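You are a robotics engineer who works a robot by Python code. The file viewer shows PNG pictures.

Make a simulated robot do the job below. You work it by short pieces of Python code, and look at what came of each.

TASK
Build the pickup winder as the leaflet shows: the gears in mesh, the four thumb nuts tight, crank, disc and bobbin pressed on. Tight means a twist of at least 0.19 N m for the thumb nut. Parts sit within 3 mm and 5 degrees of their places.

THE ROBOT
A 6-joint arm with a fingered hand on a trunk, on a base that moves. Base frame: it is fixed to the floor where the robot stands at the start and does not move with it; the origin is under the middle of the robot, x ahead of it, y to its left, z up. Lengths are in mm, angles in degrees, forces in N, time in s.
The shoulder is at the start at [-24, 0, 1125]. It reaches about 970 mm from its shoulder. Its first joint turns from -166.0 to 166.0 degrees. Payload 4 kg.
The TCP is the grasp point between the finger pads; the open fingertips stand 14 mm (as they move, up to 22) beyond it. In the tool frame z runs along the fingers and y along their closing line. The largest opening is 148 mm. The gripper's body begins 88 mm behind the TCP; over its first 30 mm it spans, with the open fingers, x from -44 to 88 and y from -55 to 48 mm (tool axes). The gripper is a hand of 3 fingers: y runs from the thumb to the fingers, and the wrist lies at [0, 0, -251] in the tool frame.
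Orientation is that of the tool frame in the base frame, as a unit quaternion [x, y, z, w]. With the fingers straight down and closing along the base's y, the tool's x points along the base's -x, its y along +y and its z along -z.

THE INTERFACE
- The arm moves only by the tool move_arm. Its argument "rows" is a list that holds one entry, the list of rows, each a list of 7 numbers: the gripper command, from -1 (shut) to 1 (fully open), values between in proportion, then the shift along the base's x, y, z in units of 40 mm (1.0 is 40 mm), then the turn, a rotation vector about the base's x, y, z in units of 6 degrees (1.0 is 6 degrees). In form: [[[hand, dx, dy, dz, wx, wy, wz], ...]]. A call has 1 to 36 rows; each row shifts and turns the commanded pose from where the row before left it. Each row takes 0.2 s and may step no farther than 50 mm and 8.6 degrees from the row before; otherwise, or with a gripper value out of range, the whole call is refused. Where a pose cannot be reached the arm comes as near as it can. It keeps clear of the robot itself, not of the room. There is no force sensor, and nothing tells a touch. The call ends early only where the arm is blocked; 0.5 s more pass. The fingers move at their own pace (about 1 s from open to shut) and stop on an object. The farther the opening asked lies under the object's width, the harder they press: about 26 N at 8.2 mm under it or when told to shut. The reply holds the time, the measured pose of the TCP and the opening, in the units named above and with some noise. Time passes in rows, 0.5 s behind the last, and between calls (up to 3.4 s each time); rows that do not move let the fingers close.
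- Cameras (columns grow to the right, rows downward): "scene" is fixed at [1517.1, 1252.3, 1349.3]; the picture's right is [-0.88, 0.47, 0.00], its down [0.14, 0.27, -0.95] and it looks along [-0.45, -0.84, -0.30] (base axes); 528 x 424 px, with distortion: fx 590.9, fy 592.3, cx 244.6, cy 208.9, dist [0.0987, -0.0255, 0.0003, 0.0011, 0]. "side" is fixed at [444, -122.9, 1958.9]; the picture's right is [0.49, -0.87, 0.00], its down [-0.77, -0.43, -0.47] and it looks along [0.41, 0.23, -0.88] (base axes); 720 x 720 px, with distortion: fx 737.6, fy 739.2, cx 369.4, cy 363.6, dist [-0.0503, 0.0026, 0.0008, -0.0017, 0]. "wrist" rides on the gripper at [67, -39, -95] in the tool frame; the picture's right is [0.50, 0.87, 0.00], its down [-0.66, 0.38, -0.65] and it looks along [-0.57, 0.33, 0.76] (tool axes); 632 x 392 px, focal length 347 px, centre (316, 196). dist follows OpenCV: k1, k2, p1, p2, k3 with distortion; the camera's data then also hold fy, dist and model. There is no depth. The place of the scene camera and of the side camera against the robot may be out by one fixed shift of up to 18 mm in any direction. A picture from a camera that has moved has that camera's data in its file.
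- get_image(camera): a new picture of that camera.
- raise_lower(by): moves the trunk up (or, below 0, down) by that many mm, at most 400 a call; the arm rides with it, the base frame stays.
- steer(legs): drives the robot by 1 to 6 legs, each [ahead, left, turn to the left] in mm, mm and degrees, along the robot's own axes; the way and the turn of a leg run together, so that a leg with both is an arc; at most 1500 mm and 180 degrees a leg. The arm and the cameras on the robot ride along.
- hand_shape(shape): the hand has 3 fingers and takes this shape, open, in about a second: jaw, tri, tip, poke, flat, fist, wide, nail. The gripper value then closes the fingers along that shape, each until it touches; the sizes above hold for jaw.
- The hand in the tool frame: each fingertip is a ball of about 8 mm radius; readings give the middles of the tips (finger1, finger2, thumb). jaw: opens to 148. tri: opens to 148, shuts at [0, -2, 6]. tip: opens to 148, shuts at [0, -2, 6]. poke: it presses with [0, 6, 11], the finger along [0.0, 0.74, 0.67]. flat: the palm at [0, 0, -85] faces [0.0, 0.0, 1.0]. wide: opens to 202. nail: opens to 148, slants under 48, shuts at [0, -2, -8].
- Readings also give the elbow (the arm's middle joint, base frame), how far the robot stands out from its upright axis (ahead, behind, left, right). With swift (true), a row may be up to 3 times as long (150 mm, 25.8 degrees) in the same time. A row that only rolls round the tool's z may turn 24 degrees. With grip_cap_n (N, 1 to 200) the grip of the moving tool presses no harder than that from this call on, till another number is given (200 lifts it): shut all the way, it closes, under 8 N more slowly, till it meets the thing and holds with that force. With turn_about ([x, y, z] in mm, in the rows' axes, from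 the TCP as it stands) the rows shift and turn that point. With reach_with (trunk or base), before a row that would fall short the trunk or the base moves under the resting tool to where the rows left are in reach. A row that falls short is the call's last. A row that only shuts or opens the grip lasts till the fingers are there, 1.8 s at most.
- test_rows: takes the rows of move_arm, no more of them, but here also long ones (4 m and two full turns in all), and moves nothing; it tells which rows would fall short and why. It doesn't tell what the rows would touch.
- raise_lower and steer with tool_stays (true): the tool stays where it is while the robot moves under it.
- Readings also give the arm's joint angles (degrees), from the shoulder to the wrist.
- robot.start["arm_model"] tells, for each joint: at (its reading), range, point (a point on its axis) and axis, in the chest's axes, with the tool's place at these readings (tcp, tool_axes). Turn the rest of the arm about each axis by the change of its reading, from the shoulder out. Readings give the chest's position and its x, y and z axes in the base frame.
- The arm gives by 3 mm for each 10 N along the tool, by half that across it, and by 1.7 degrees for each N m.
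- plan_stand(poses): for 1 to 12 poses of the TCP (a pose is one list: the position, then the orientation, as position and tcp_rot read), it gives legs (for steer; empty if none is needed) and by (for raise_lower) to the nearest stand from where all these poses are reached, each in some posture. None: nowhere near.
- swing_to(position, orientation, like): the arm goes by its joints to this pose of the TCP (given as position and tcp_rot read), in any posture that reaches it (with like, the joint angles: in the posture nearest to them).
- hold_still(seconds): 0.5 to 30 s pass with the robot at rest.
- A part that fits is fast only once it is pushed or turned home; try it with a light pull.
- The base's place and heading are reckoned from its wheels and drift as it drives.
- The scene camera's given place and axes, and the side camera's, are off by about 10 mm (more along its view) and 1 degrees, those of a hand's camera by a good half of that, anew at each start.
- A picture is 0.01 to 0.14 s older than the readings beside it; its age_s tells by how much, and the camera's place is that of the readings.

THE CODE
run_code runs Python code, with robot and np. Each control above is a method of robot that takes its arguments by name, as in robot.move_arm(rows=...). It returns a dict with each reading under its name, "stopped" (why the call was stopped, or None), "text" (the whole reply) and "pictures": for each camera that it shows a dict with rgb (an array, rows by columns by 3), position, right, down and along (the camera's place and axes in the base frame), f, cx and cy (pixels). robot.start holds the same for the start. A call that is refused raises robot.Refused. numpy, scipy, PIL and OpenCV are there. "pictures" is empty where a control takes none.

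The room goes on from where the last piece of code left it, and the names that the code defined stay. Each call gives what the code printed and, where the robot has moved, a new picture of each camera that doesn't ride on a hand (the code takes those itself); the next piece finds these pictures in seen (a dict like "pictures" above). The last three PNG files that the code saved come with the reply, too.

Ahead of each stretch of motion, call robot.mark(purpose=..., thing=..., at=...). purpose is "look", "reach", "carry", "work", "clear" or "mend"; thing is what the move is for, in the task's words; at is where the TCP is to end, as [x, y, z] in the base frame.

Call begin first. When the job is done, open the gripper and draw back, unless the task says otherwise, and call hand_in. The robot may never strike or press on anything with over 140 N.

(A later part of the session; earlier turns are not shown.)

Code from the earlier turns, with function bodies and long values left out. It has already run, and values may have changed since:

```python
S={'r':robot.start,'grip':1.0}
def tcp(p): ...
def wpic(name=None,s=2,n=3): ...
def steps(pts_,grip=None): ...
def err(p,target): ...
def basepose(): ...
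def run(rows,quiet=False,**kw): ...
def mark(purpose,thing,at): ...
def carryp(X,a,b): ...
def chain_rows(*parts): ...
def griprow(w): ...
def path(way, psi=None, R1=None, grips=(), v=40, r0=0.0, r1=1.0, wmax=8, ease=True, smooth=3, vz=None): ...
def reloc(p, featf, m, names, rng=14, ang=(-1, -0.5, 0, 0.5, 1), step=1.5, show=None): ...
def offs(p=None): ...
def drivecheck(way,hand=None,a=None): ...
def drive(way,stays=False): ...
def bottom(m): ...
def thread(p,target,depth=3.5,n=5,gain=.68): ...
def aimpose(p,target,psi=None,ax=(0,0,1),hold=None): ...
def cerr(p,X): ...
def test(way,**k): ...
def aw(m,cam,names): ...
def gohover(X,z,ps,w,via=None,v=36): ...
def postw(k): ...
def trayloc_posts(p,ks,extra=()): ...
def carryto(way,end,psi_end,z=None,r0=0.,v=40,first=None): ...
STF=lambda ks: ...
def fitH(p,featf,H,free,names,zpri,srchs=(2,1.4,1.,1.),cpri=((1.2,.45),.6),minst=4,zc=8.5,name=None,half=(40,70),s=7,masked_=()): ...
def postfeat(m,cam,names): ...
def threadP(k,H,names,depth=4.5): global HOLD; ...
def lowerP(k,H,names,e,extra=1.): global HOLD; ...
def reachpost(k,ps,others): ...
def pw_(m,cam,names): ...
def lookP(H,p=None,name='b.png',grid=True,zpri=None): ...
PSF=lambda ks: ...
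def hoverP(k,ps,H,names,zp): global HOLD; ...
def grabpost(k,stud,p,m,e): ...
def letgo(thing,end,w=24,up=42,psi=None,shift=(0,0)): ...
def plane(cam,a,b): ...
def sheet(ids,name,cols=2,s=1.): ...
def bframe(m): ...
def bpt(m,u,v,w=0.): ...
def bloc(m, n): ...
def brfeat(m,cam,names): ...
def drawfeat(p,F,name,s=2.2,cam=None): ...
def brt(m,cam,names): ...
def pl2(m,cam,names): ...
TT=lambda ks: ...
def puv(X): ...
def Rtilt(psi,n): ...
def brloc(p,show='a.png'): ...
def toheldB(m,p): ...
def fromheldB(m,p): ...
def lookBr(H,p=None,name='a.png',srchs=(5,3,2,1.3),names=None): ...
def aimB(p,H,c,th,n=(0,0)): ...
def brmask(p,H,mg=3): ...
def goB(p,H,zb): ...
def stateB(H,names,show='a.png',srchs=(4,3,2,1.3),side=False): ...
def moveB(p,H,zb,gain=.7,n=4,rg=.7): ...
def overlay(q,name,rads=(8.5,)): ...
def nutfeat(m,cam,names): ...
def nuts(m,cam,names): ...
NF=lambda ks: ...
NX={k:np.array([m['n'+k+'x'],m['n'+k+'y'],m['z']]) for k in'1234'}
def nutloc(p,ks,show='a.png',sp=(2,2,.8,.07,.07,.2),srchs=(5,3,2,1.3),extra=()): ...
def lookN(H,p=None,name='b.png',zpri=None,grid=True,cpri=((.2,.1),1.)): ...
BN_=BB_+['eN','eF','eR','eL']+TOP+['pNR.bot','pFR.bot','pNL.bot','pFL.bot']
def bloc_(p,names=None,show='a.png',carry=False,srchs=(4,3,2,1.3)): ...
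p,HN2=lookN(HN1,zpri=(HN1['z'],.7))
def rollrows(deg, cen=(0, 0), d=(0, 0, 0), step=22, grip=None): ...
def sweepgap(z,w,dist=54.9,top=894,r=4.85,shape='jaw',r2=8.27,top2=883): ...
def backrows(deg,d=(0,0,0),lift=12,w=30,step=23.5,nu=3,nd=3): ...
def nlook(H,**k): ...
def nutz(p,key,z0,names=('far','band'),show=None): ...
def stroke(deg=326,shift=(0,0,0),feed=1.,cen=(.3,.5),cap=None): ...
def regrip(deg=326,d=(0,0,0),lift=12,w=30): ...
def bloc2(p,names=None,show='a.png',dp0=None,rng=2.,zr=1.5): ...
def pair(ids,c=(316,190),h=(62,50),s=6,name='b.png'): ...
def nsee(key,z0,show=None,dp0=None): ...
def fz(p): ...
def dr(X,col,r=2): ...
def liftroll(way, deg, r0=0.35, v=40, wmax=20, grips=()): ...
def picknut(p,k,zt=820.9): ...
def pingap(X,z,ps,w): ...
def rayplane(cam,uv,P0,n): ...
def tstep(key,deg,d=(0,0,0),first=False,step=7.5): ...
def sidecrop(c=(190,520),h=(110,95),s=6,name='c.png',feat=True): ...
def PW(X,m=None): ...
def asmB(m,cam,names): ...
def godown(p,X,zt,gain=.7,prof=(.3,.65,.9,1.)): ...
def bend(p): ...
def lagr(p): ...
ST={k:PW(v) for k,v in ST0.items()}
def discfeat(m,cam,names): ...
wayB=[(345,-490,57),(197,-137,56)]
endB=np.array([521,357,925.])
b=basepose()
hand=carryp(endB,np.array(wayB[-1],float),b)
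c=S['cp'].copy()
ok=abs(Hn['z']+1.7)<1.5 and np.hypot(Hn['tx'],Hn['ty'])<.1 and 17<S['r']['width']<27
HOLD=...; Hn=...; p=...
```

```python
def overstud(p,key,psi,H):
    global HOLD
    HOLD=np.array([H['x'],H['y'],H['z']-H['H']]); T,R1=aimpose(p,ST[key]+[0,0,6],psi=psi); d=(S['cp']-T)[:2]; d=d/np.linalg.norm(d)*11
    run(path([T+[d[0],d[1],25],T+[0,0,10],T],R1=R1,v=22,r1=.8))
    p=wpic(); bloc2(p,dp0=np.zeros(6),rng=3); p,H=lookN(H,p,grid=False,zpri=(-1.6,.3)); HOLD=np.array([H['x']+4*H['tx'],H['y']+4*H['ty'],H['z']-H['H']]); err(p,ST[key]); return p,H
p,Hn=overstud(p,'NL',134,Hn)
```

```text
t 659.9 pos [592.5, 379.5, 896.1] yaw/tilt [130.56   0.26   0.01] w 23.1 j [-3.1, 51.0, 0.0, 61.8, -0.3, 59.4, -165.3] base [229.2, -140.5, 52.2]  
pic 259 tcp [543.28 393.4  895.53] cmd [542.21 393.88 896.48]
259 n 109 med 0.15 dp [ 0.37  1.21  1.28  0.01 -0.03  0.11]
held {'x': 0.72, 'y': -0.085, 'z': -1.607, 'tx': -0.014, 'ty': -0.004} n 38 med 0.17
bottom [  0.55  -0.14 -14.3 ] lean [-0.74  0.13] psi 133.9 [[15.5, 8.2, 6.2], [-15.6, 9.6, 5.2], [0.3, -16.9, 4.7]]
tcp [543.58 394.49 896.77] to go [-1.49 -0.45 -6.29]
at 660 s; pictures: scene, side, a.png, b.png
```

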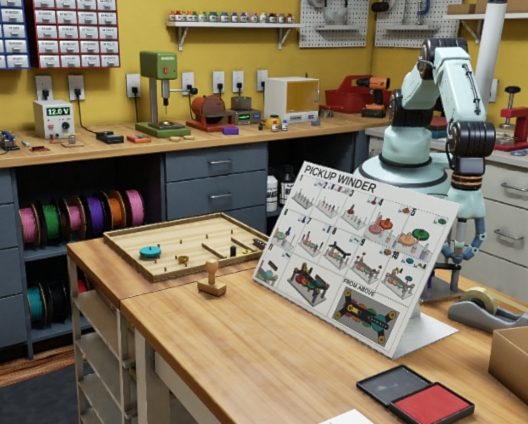

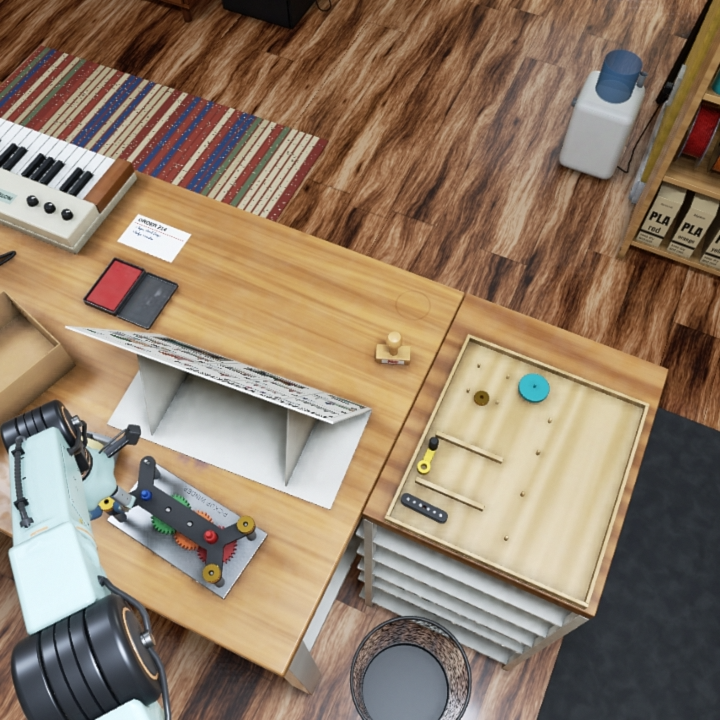

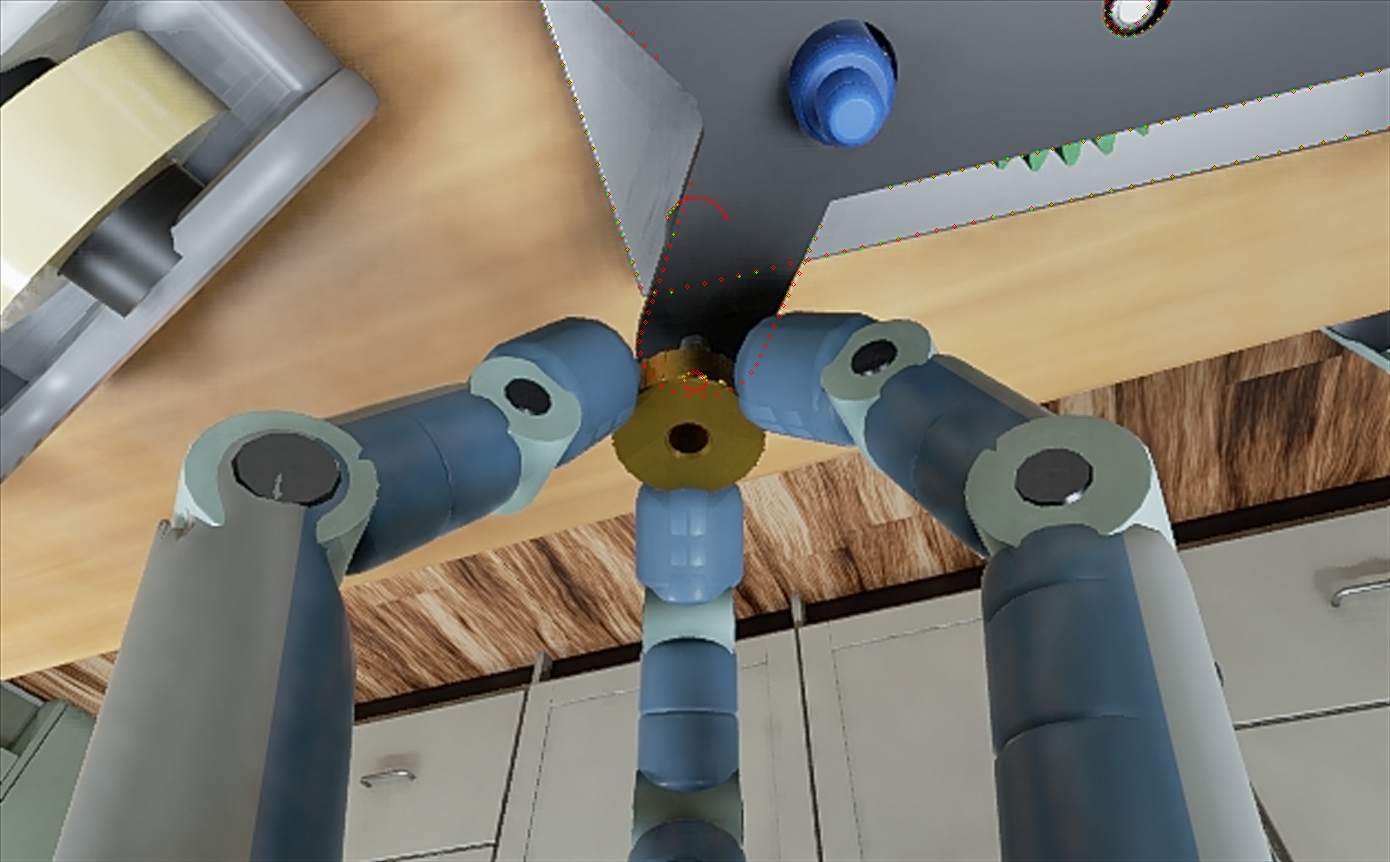

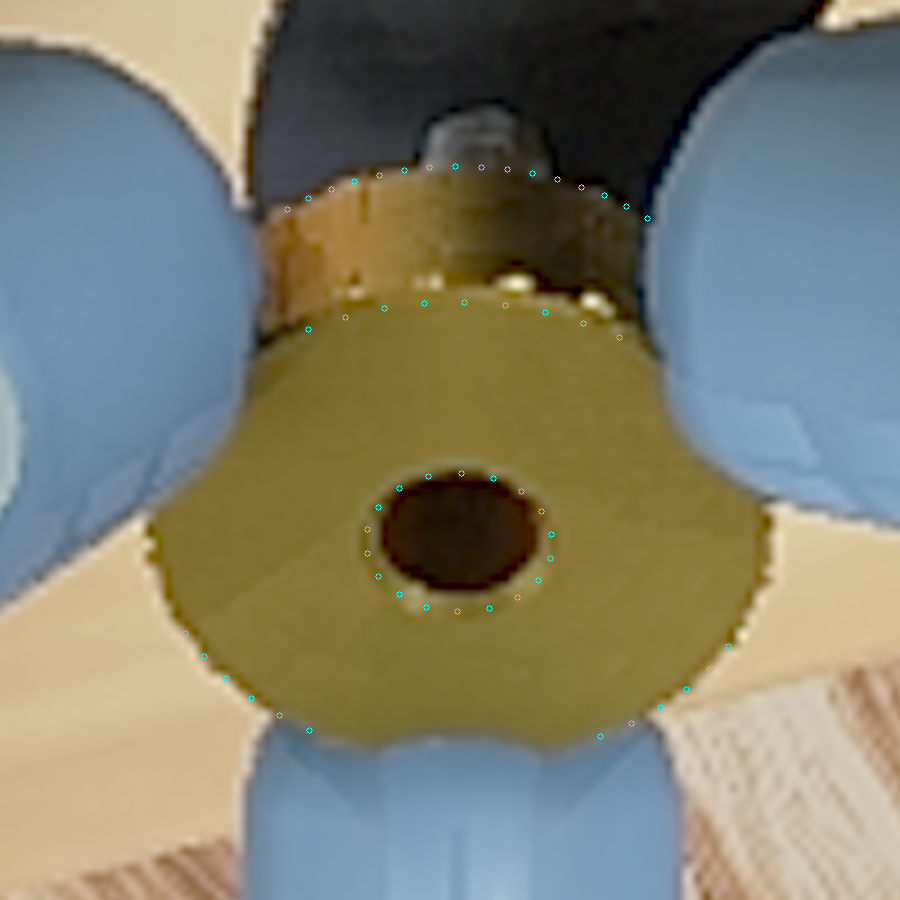

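```python
thread(p,ST['NL'],depth=5.,n=5)
p=wpic(); bloc2(p); p,Hn=lookN(Hn,p,grid=False,zpri=(-1.6,.4)); HOLD=bottom(Hn); e=err(p,ST['NL']); print(offs(p)); nutz(p,'NL',884.5,('farh','band'))
```

```text
t 661.3 pos [591.7, 379.4, 884.9] yaw/tilt [130.46   0.26   0.01] w 21.8 j [-3.3, 51.7, 0.0, 62.2, -0.4, 58.3, -165.0] base [229.2, -140.5, 52.2]  
pic 260 tcp [541.66 393.2  884.86] cmd [541.2  393.57 885.19]
260 n 103 med 0.16 dp [0.81 1.05 1.59 0.08 0.05 0.12]
held {'x': 0.43, 'y': -0.456, 'z': -1.665, 'tx': -0.021, 'ty': 0.011} n 44 med 0.24
bottom [  0.17  -0.32 -14.36] lean [-0.37  0.98] psi 133.83 [[16.1, 7.3, 5.0], [-13.9, 8.6, 3.6], [0.6, -16.8, 4.6]]
tcp [542.27 394.24 886.55] to go [-0.69 -0.    3.99]
[1.08 0.67 1.36]
fit {'x': 541.8, 'y': 394.85, 'z': 884.24} n 27 med 0.23
at 661 s; pictures: scene, side, a.png, b.png
```

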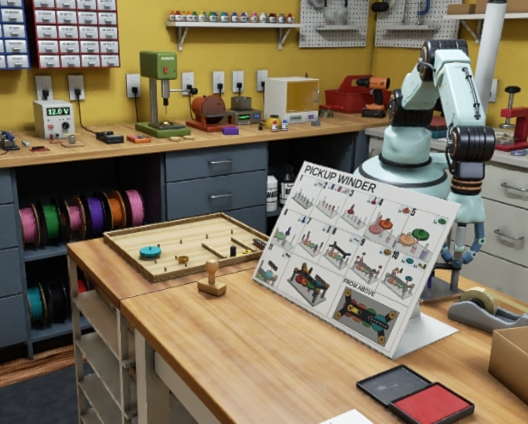

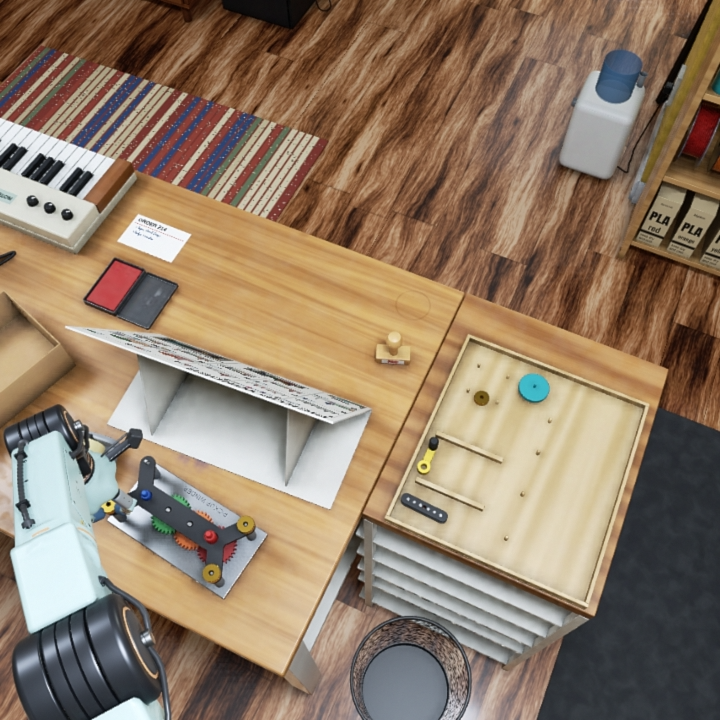

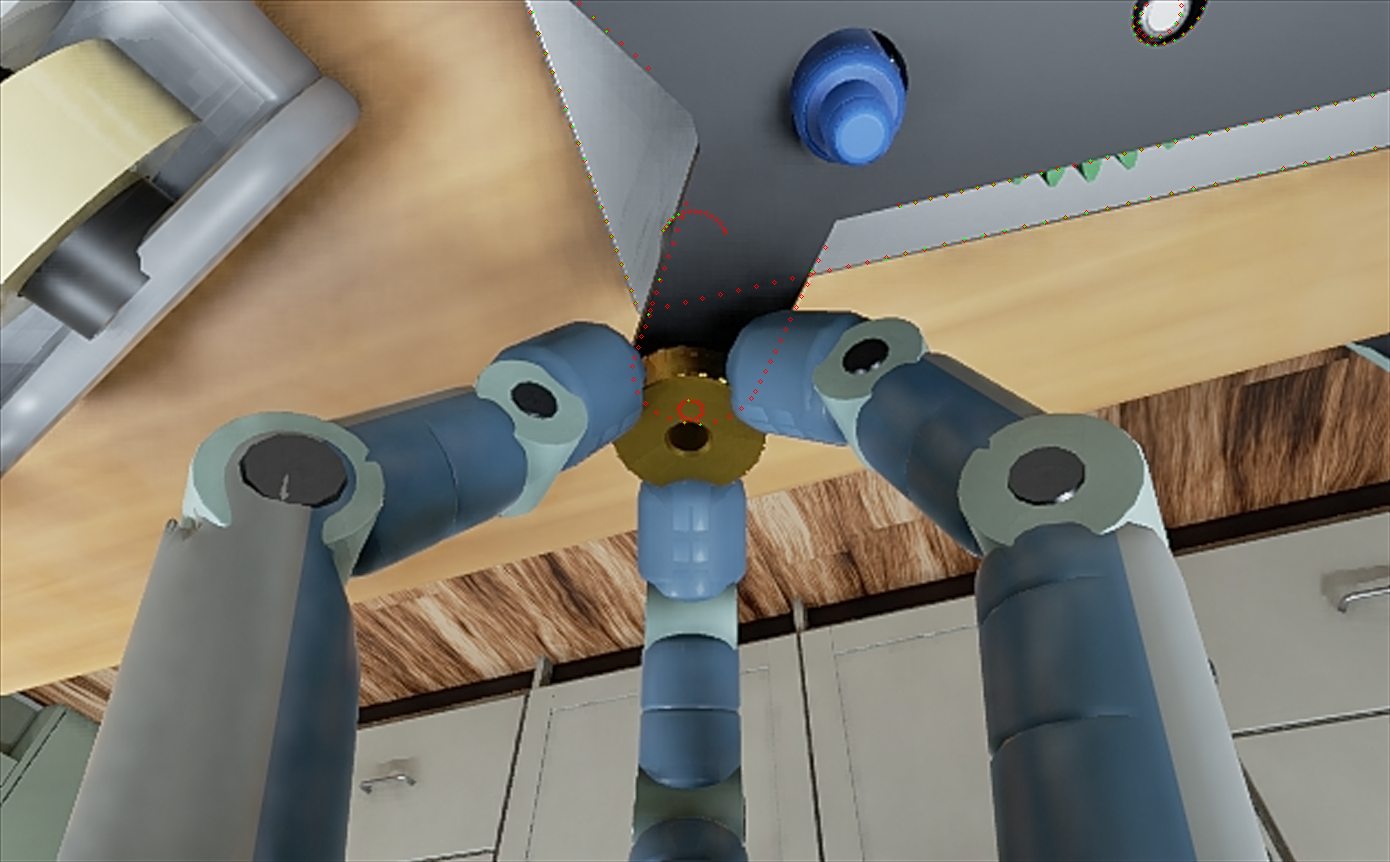

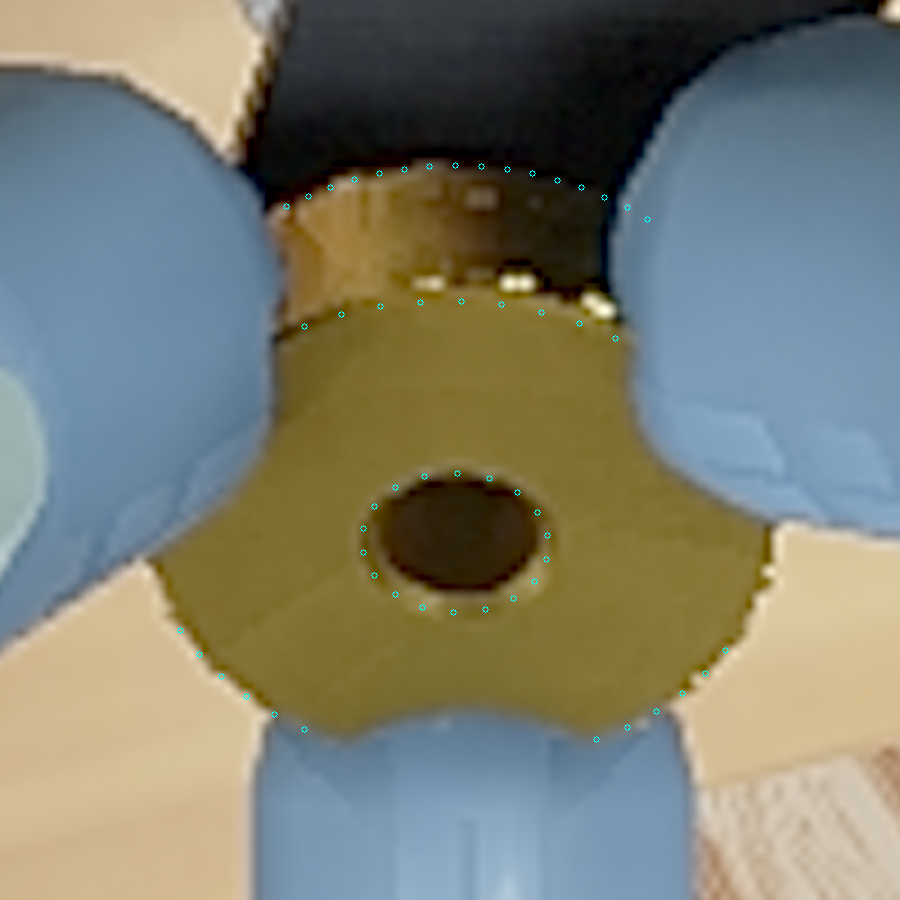

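```python
mark('work','thumb nut',[541.7,394.7,882])
run(chain_rows(lambda:rollrows(-24,cen=(.4,0),d=(-.3,0,-1.1),step=12),lambda:rollrows(-306,cen=(.4,.1),d=(0,0,-1.2),step=23.5)),swift=True)
p,zn=nsee('NL',882.9,show='b.png'); fz(p)
```

```text
t 665.0 pos [591.6, 379.1, 883.6] yaw/tilt [161.     0.09  -0.13] w 22.0 j [-3.3, 52.1, 0.0, 61.8, -0.5, 58.4, 164.7] base [229.2, -140.5, 52.2]  
pic 261 tcp [541.92 393.26 883.33] cmd [540.94 393.81 882.89]
261 n 182 med 0.23 dp [ 0.23  0.94  0.85  0.27 -0.14  0.03]
fit {'x': 541.7, 'y': 394.31, 'z': 882.84} n 27 med 0.36
nut top 882.84 tcp-stud [ 0.62 -0.03  1.08] offs [1.38 0.82 1.03] psi lag 0.15 cmd psi 164.0 [[15.0, 7.0, 5.3], [-14.1, 9.1, 5.1], [-0.1, -16.6, 4.0]]
finger az [25.0, 147.2, -90.3] R [16.6, 16.8, 16.6] lag by reading 0.19
at 665 s; pictures: scene, side, a.png, b.png
```

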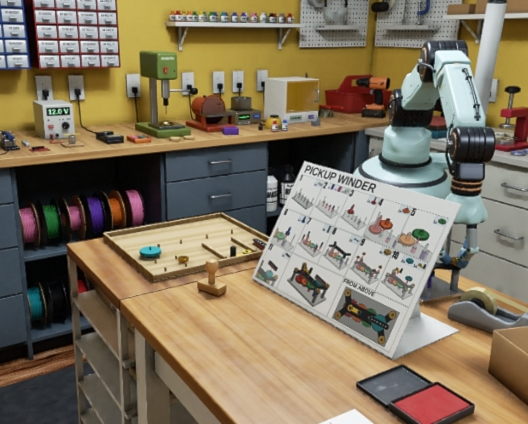

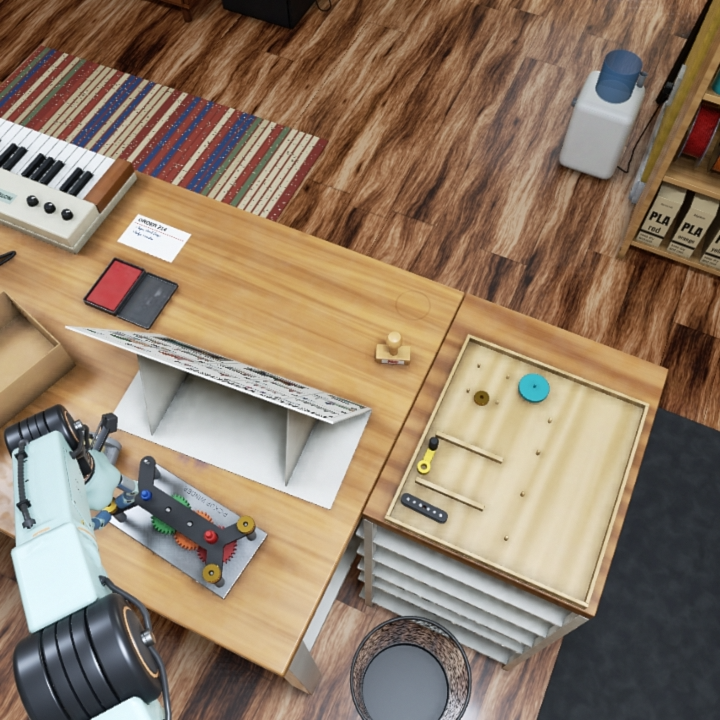

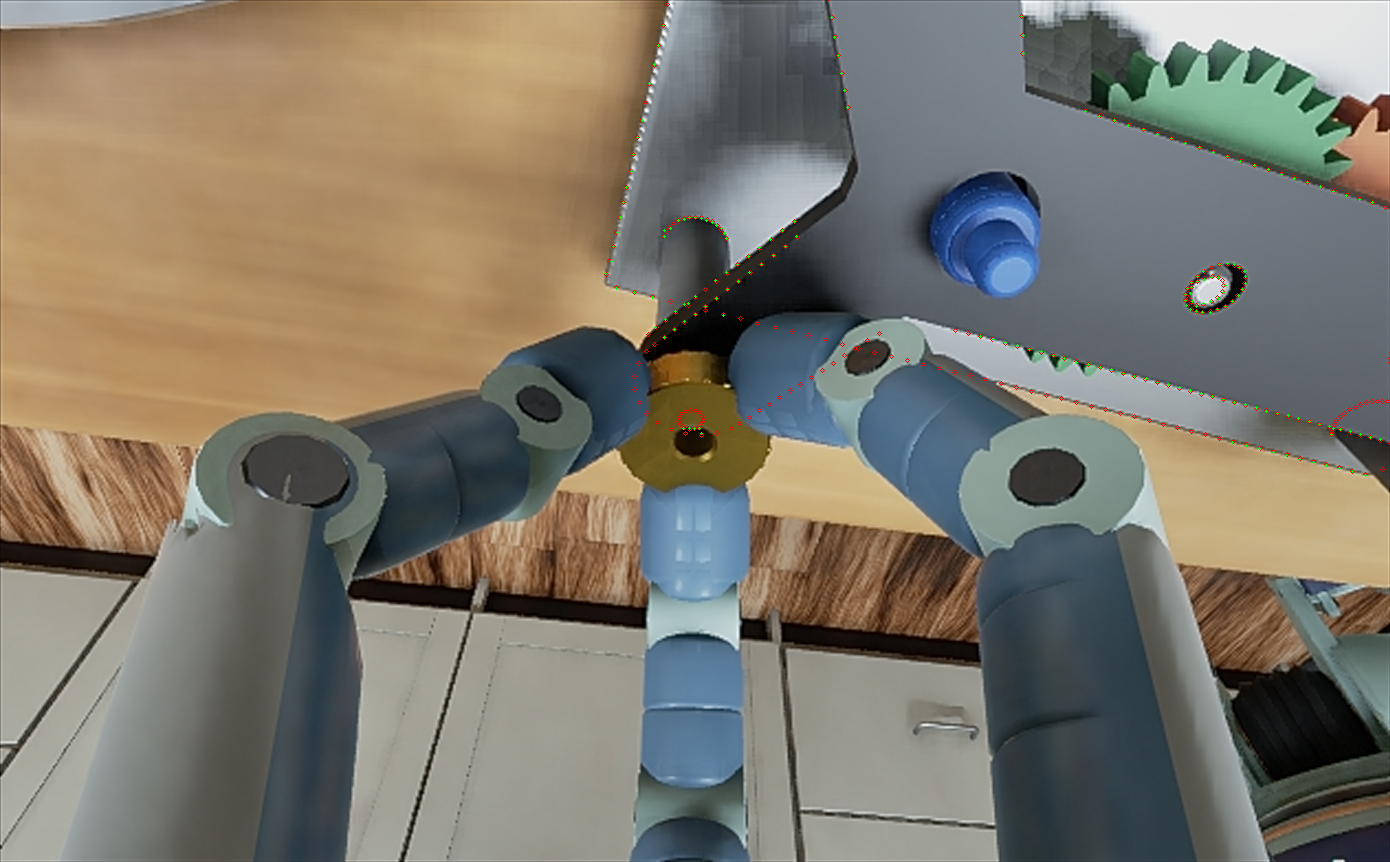

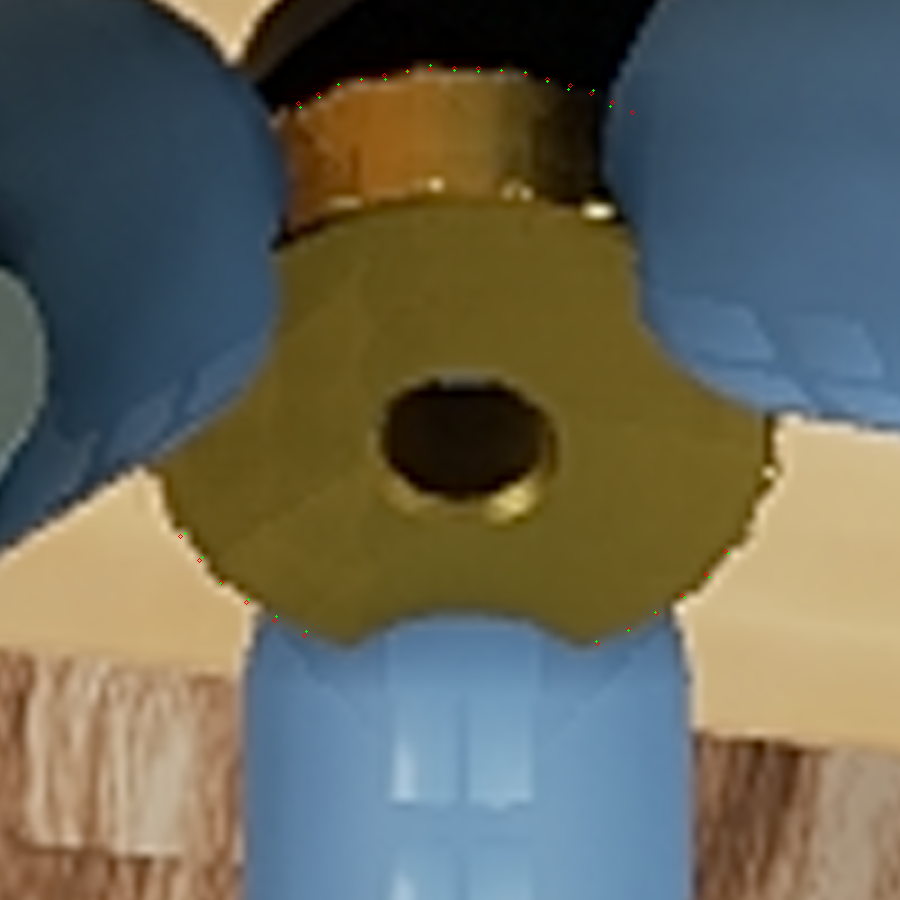

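```python
def strokes(key,p,zn,n=3,deg=330,lift=4,w=32,d0=None):
    ids=[p['id']]
    for k in range(n):
        t=tcp(p)[0]; d=np.clip(np.r_[ST[key][:2]+[.4,0]-t[:2],zn+2.1-t[2]]*.6,-1,1)
        if k==0 and d0 is not None: d=np.array(d0,float)
        regrip(deg,d=d,lift=lift,w=w); stroke(deg,feed=deg/360*(.95 if k<2 else .7),cap=10)
        z0=zn; p,zn=nsee(key,zn-deg/360); fz(p); ids.append(p['id'])
        if S['r']['stopped'] or not .4<z0-zn<1.45 or bend(p)>12: print('check'); break
    pair(ids,h=(45,42),s=9); return p,zn
p,zn=strokes('NL',p,zn,d0=(-.1,0,1.3))
```

```text
t 669.3 pos [591.3, 378.6, 884.0] yaw/tilt [131.07   0.1   -0.05] w 32.1 j [-3.2, 51.9, 0.0, 62.0, -0.4, 58.4, -165.5] base [229.1, -140.5, 52.2]  
t 673.2 pos [591.9, 378.9, 882.1] yaw/tilt [160.55  -0.11   0.02] w 22.3 j [-3.3, 52.1, 0.0, 61.8, -0.5, 58.6, 165.0] base [229.2, -140.5, 52.2]  
pic 262 tcp [541.69 393.08 882.33] cmd [540.7  394.08 883.32]
262 n 170 med 0.26 dp [ 0.22  0.49  0.97  0.29 -0.15  0.06]
fit {'x': 541.72, 'y': 394.36, 'z': 881.97} n 27 med 0.23
nut top 881.97 tcp-stud [ 0.41 -0.67  1.04] offs [ 1.42 -0.08 -0.3 ] psi lag -0.15 cmd psi 164.0 [[16.4, 9.3, 6.2], [-15.6, 8.9, 5.3], [-0.4, -18.1, 5.3]]
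finger az [29.6, 150.3, -91.3] R [18.9, 18.0, 18.1] lag by reading -0.26
t 677.4 pos [589.2, 378.1, 882.3] yaw/tilt [130.97   0.15   0.06] w 31.7 j [-3.2, 51.9, 0.0, 62.4, -0.3, 58.0, -165.5] base [229.1, -140.5, 52.2]  
t 681.7 pos [590.9, 381.7, 881.3] yaw/tilt [160.89  -0.02  -0.11] w 18.6 j [-3.5, 52.4, 0.0, 61.4, -0.7, 58.5, 165.1] base [229.1, -140.5, 52.2]  
pic 263 tcp [540.97 395.89 881.13] cmd [540.55 394.74 883.09]
263 n 169 med 0.22 dp [ 0.07  0.06  0.79  0.25 -0.12  0.11]
fit {'x': 541.82, 'y': 394.37, 'z': 881.28} n 23 med 0.31
nut top 881.28 tcp-stud [-0.46  1.56  0.41] offs [ 0.69  1.47 -1.4 ] psi lag 0.10 cmd psi 164.0 [[16.2, 7.2, 5.0], [-12.0, 4.6, 3.9], [0.3, -12.8, 3.6]]
finger az [24.0, 159.0, -88.7] R [17.7, 12.9, 12.8] lag by reading 0.08
t 686.0 pos [590.8, 378.3, 881.3] yaw/tilt [130.82  -0.1    0.05] w 32.7 j [-3.3, 52.3, 0.0, 61.8, -0.6, 58.4, -165.2] base [229.2, -140.5, 52.2]  
t 690.1 pos [588.7, 379.0, 882.9] yaw/tilt [160.55  -0.07   0.25] w 17.4 j [-3.3, 51.9, 0.0, 62.4, -0.3, 58.2, 164.9] base [229.1, -140.5, 52.2]  
pic 264 tcp [539.77 392.38 881.93] cmd [540.92 394.08 883.44]
264 n 171 med 0.27 dp [ 1.34  0.21  0.75  0.22 -0.16 -0.02]
fit {'x': 541.76, 'y': 394.31, 'z': 880.18} n 26 med 0.29
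nut top 880.18 tcp-stud [-0.37 -1.58  2.22] offs [ 0.41 -0.99 -1.05] psi lag -0.24 cmd psi 164.0 [[12.4, 8.9, 3.2], [-11.4, 7.0, 4.8], [0.4, -15.8, 6.5]]
finger az [35.7, 148.4, -88.5] R [15.3, 13.4, 15.8] lag by reading -0.26
at 690 s; pictures: scene, side, a.png, b.png
```

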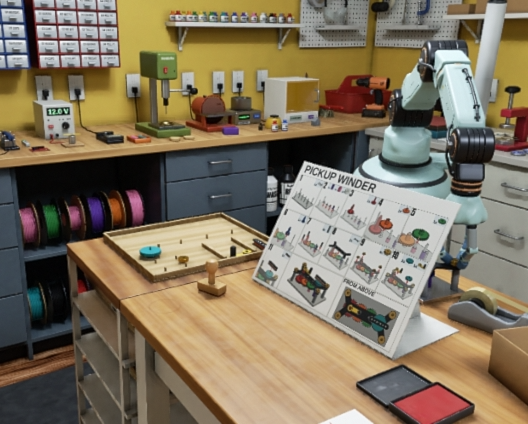

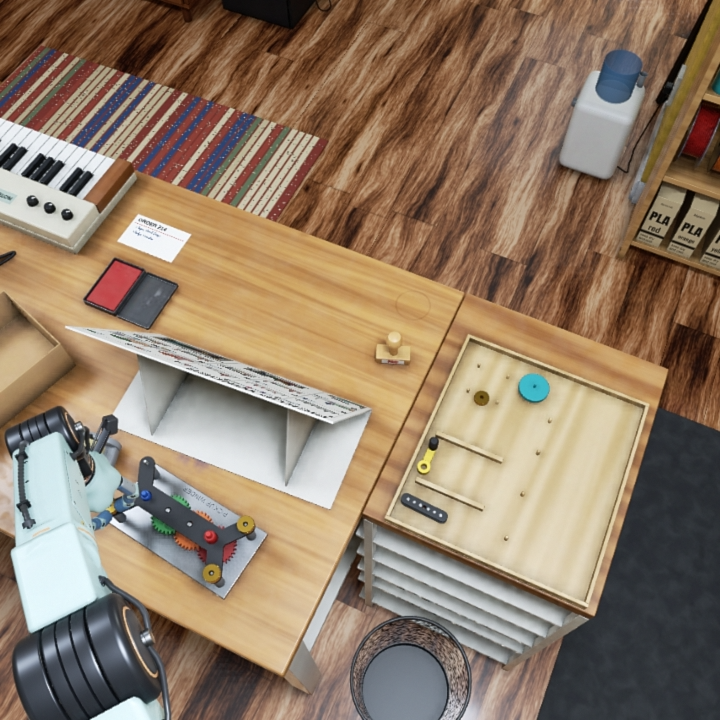

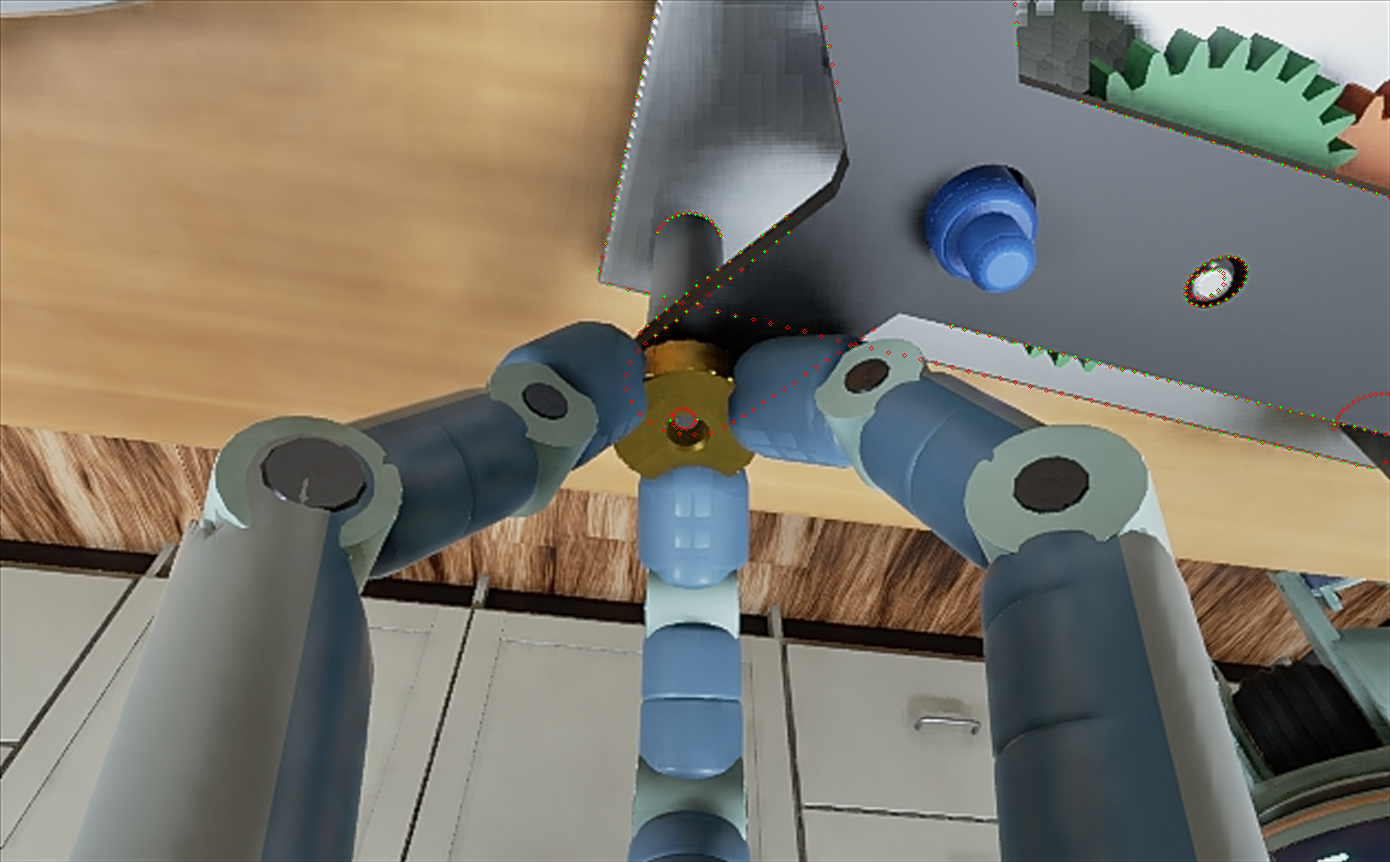

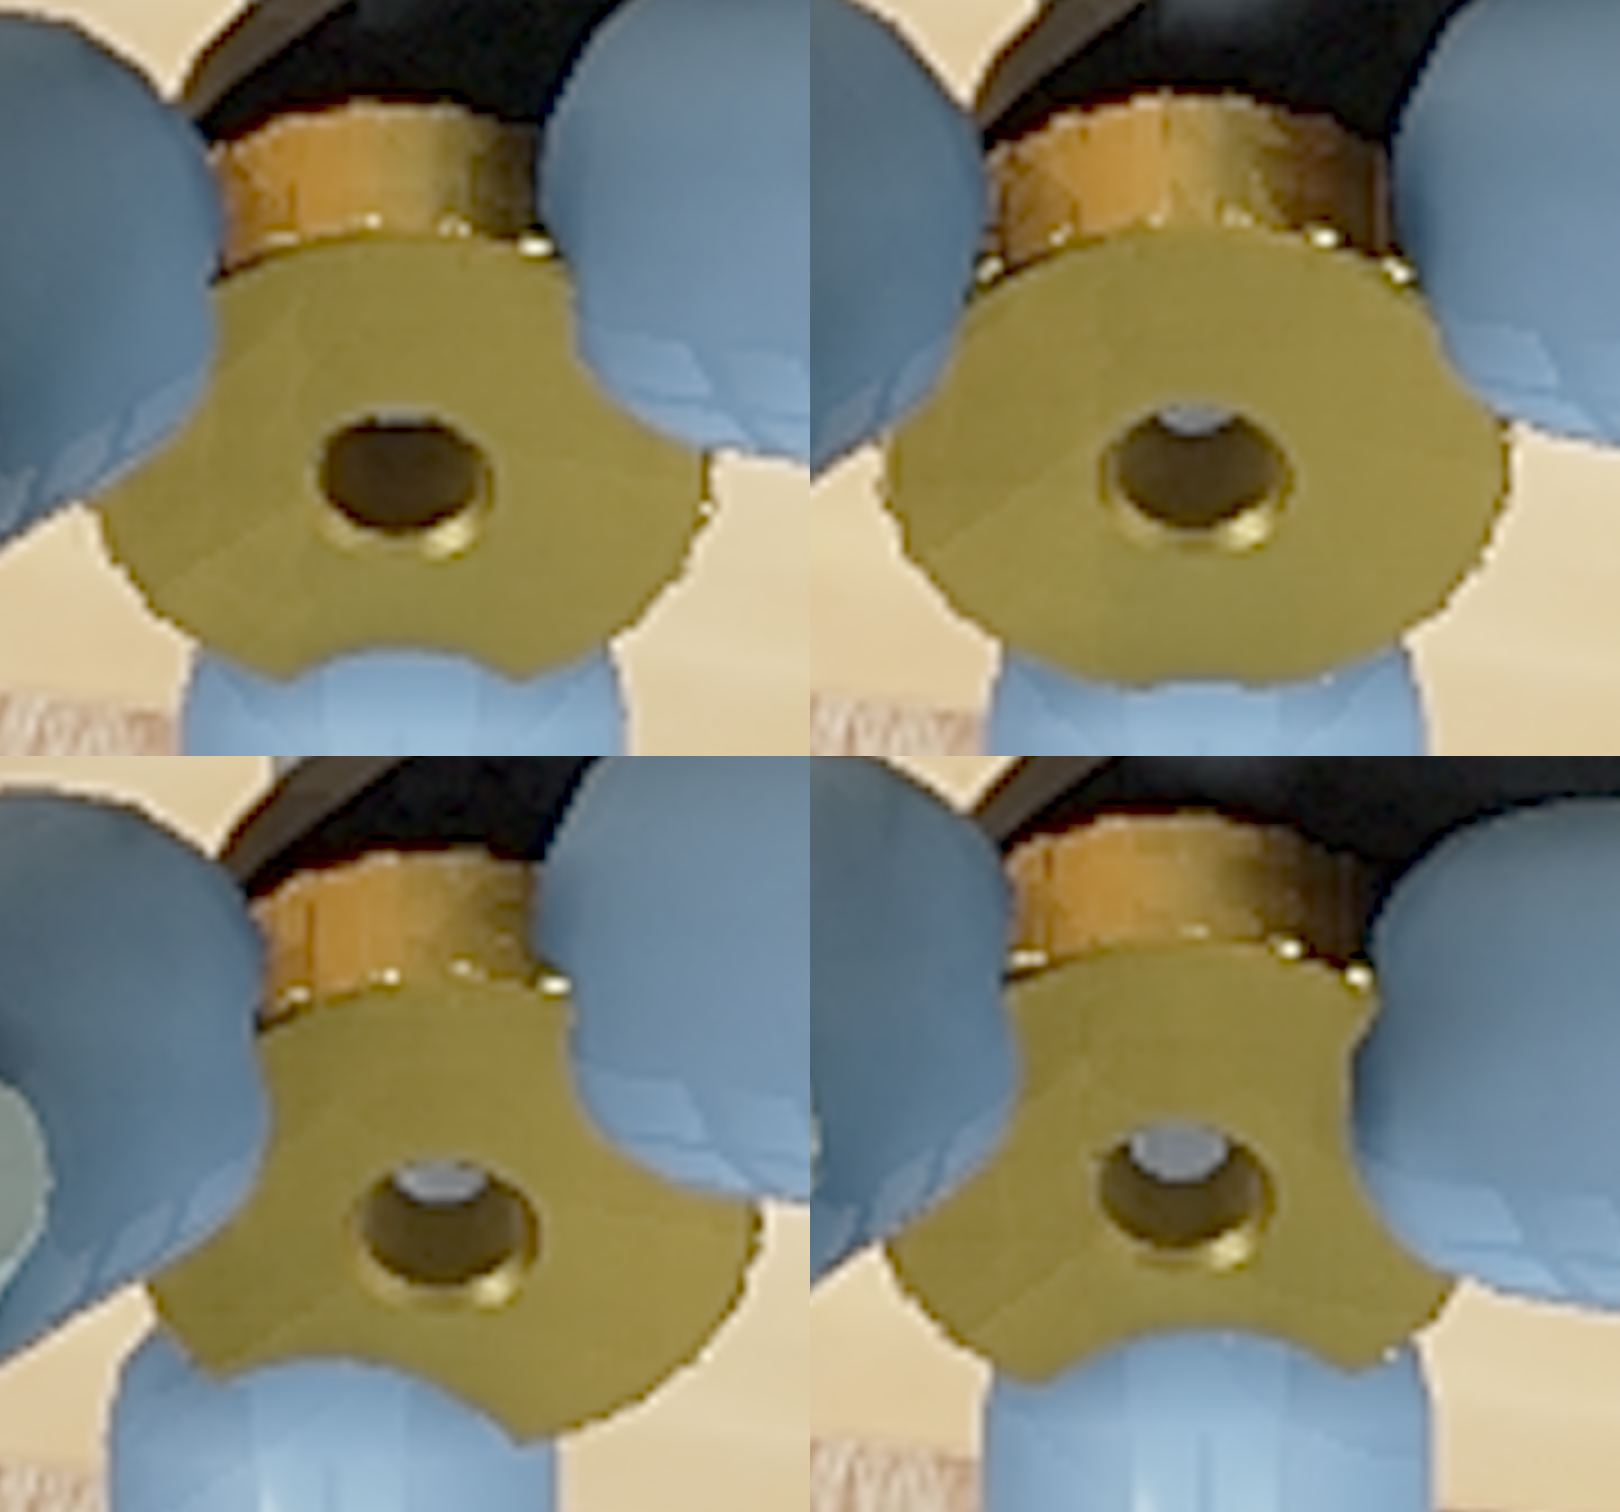

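```python
import inspect
mark('work','thumb nut',ST['NL']+[0,0,6])
regrip(330,d=(.4,.7,0),lift=4,w=32); stroke(140,feed=.2,cap=14)
p,zn=nsee('NL',880.0); fz(p); print(p['r']['joint angles']); pair([264,p['id']],h=(45,42),s=9)
```

```text
t 694.4 pos [589.0, 379.0, 882.1] yaw/tilt [131.07   0.21  -0.09] w 31.5 j [-3.4, 51.9, 0.0, 62.4, -0.5, 58.0, -165.4] base [229.2, -140.5, 52.2]  
t 696.6 pos [588.3, 379.6, 882.9] yaw/tilt [-9.29 -0.24 -0.1 ] w 15.2 j [-3.5, 51.9, 0.0, 62.2, -0.8, 58.5, -24.8] base [229.0, -140.5, 52.2]  
pic 265 tcp [538.27 393.03 882.54] cmd [540.4  394.18 883.24]
265 n 152 med 0.18 dp [-0.54  0.65  0.56  0.05  0.05 -0.17]
fit {'x': 541.76, 'y': 394.34, 'z': 880.43} n 19 med 0.39
nut top 880.43 tcp-stud [-3.99 -1.15  2.63] offs [-2.7  -0.67 -0.19] psi lag -0.27 cmd psi -6.0 [[10.7, 2.4, 3.0], [-10.3, 12.9, 6.7], [0.5, -12.9, 4.1]]
finger az [12.6, 128.6, -87.8] R [11.0, 16.5, 12.9] lag by reading -0.10
[-3.5, 51.9, 0.0, 62.2, -0.8, 58.5, -24.8]
at 697 s; pictures: scene, side, a.png, b.png
```

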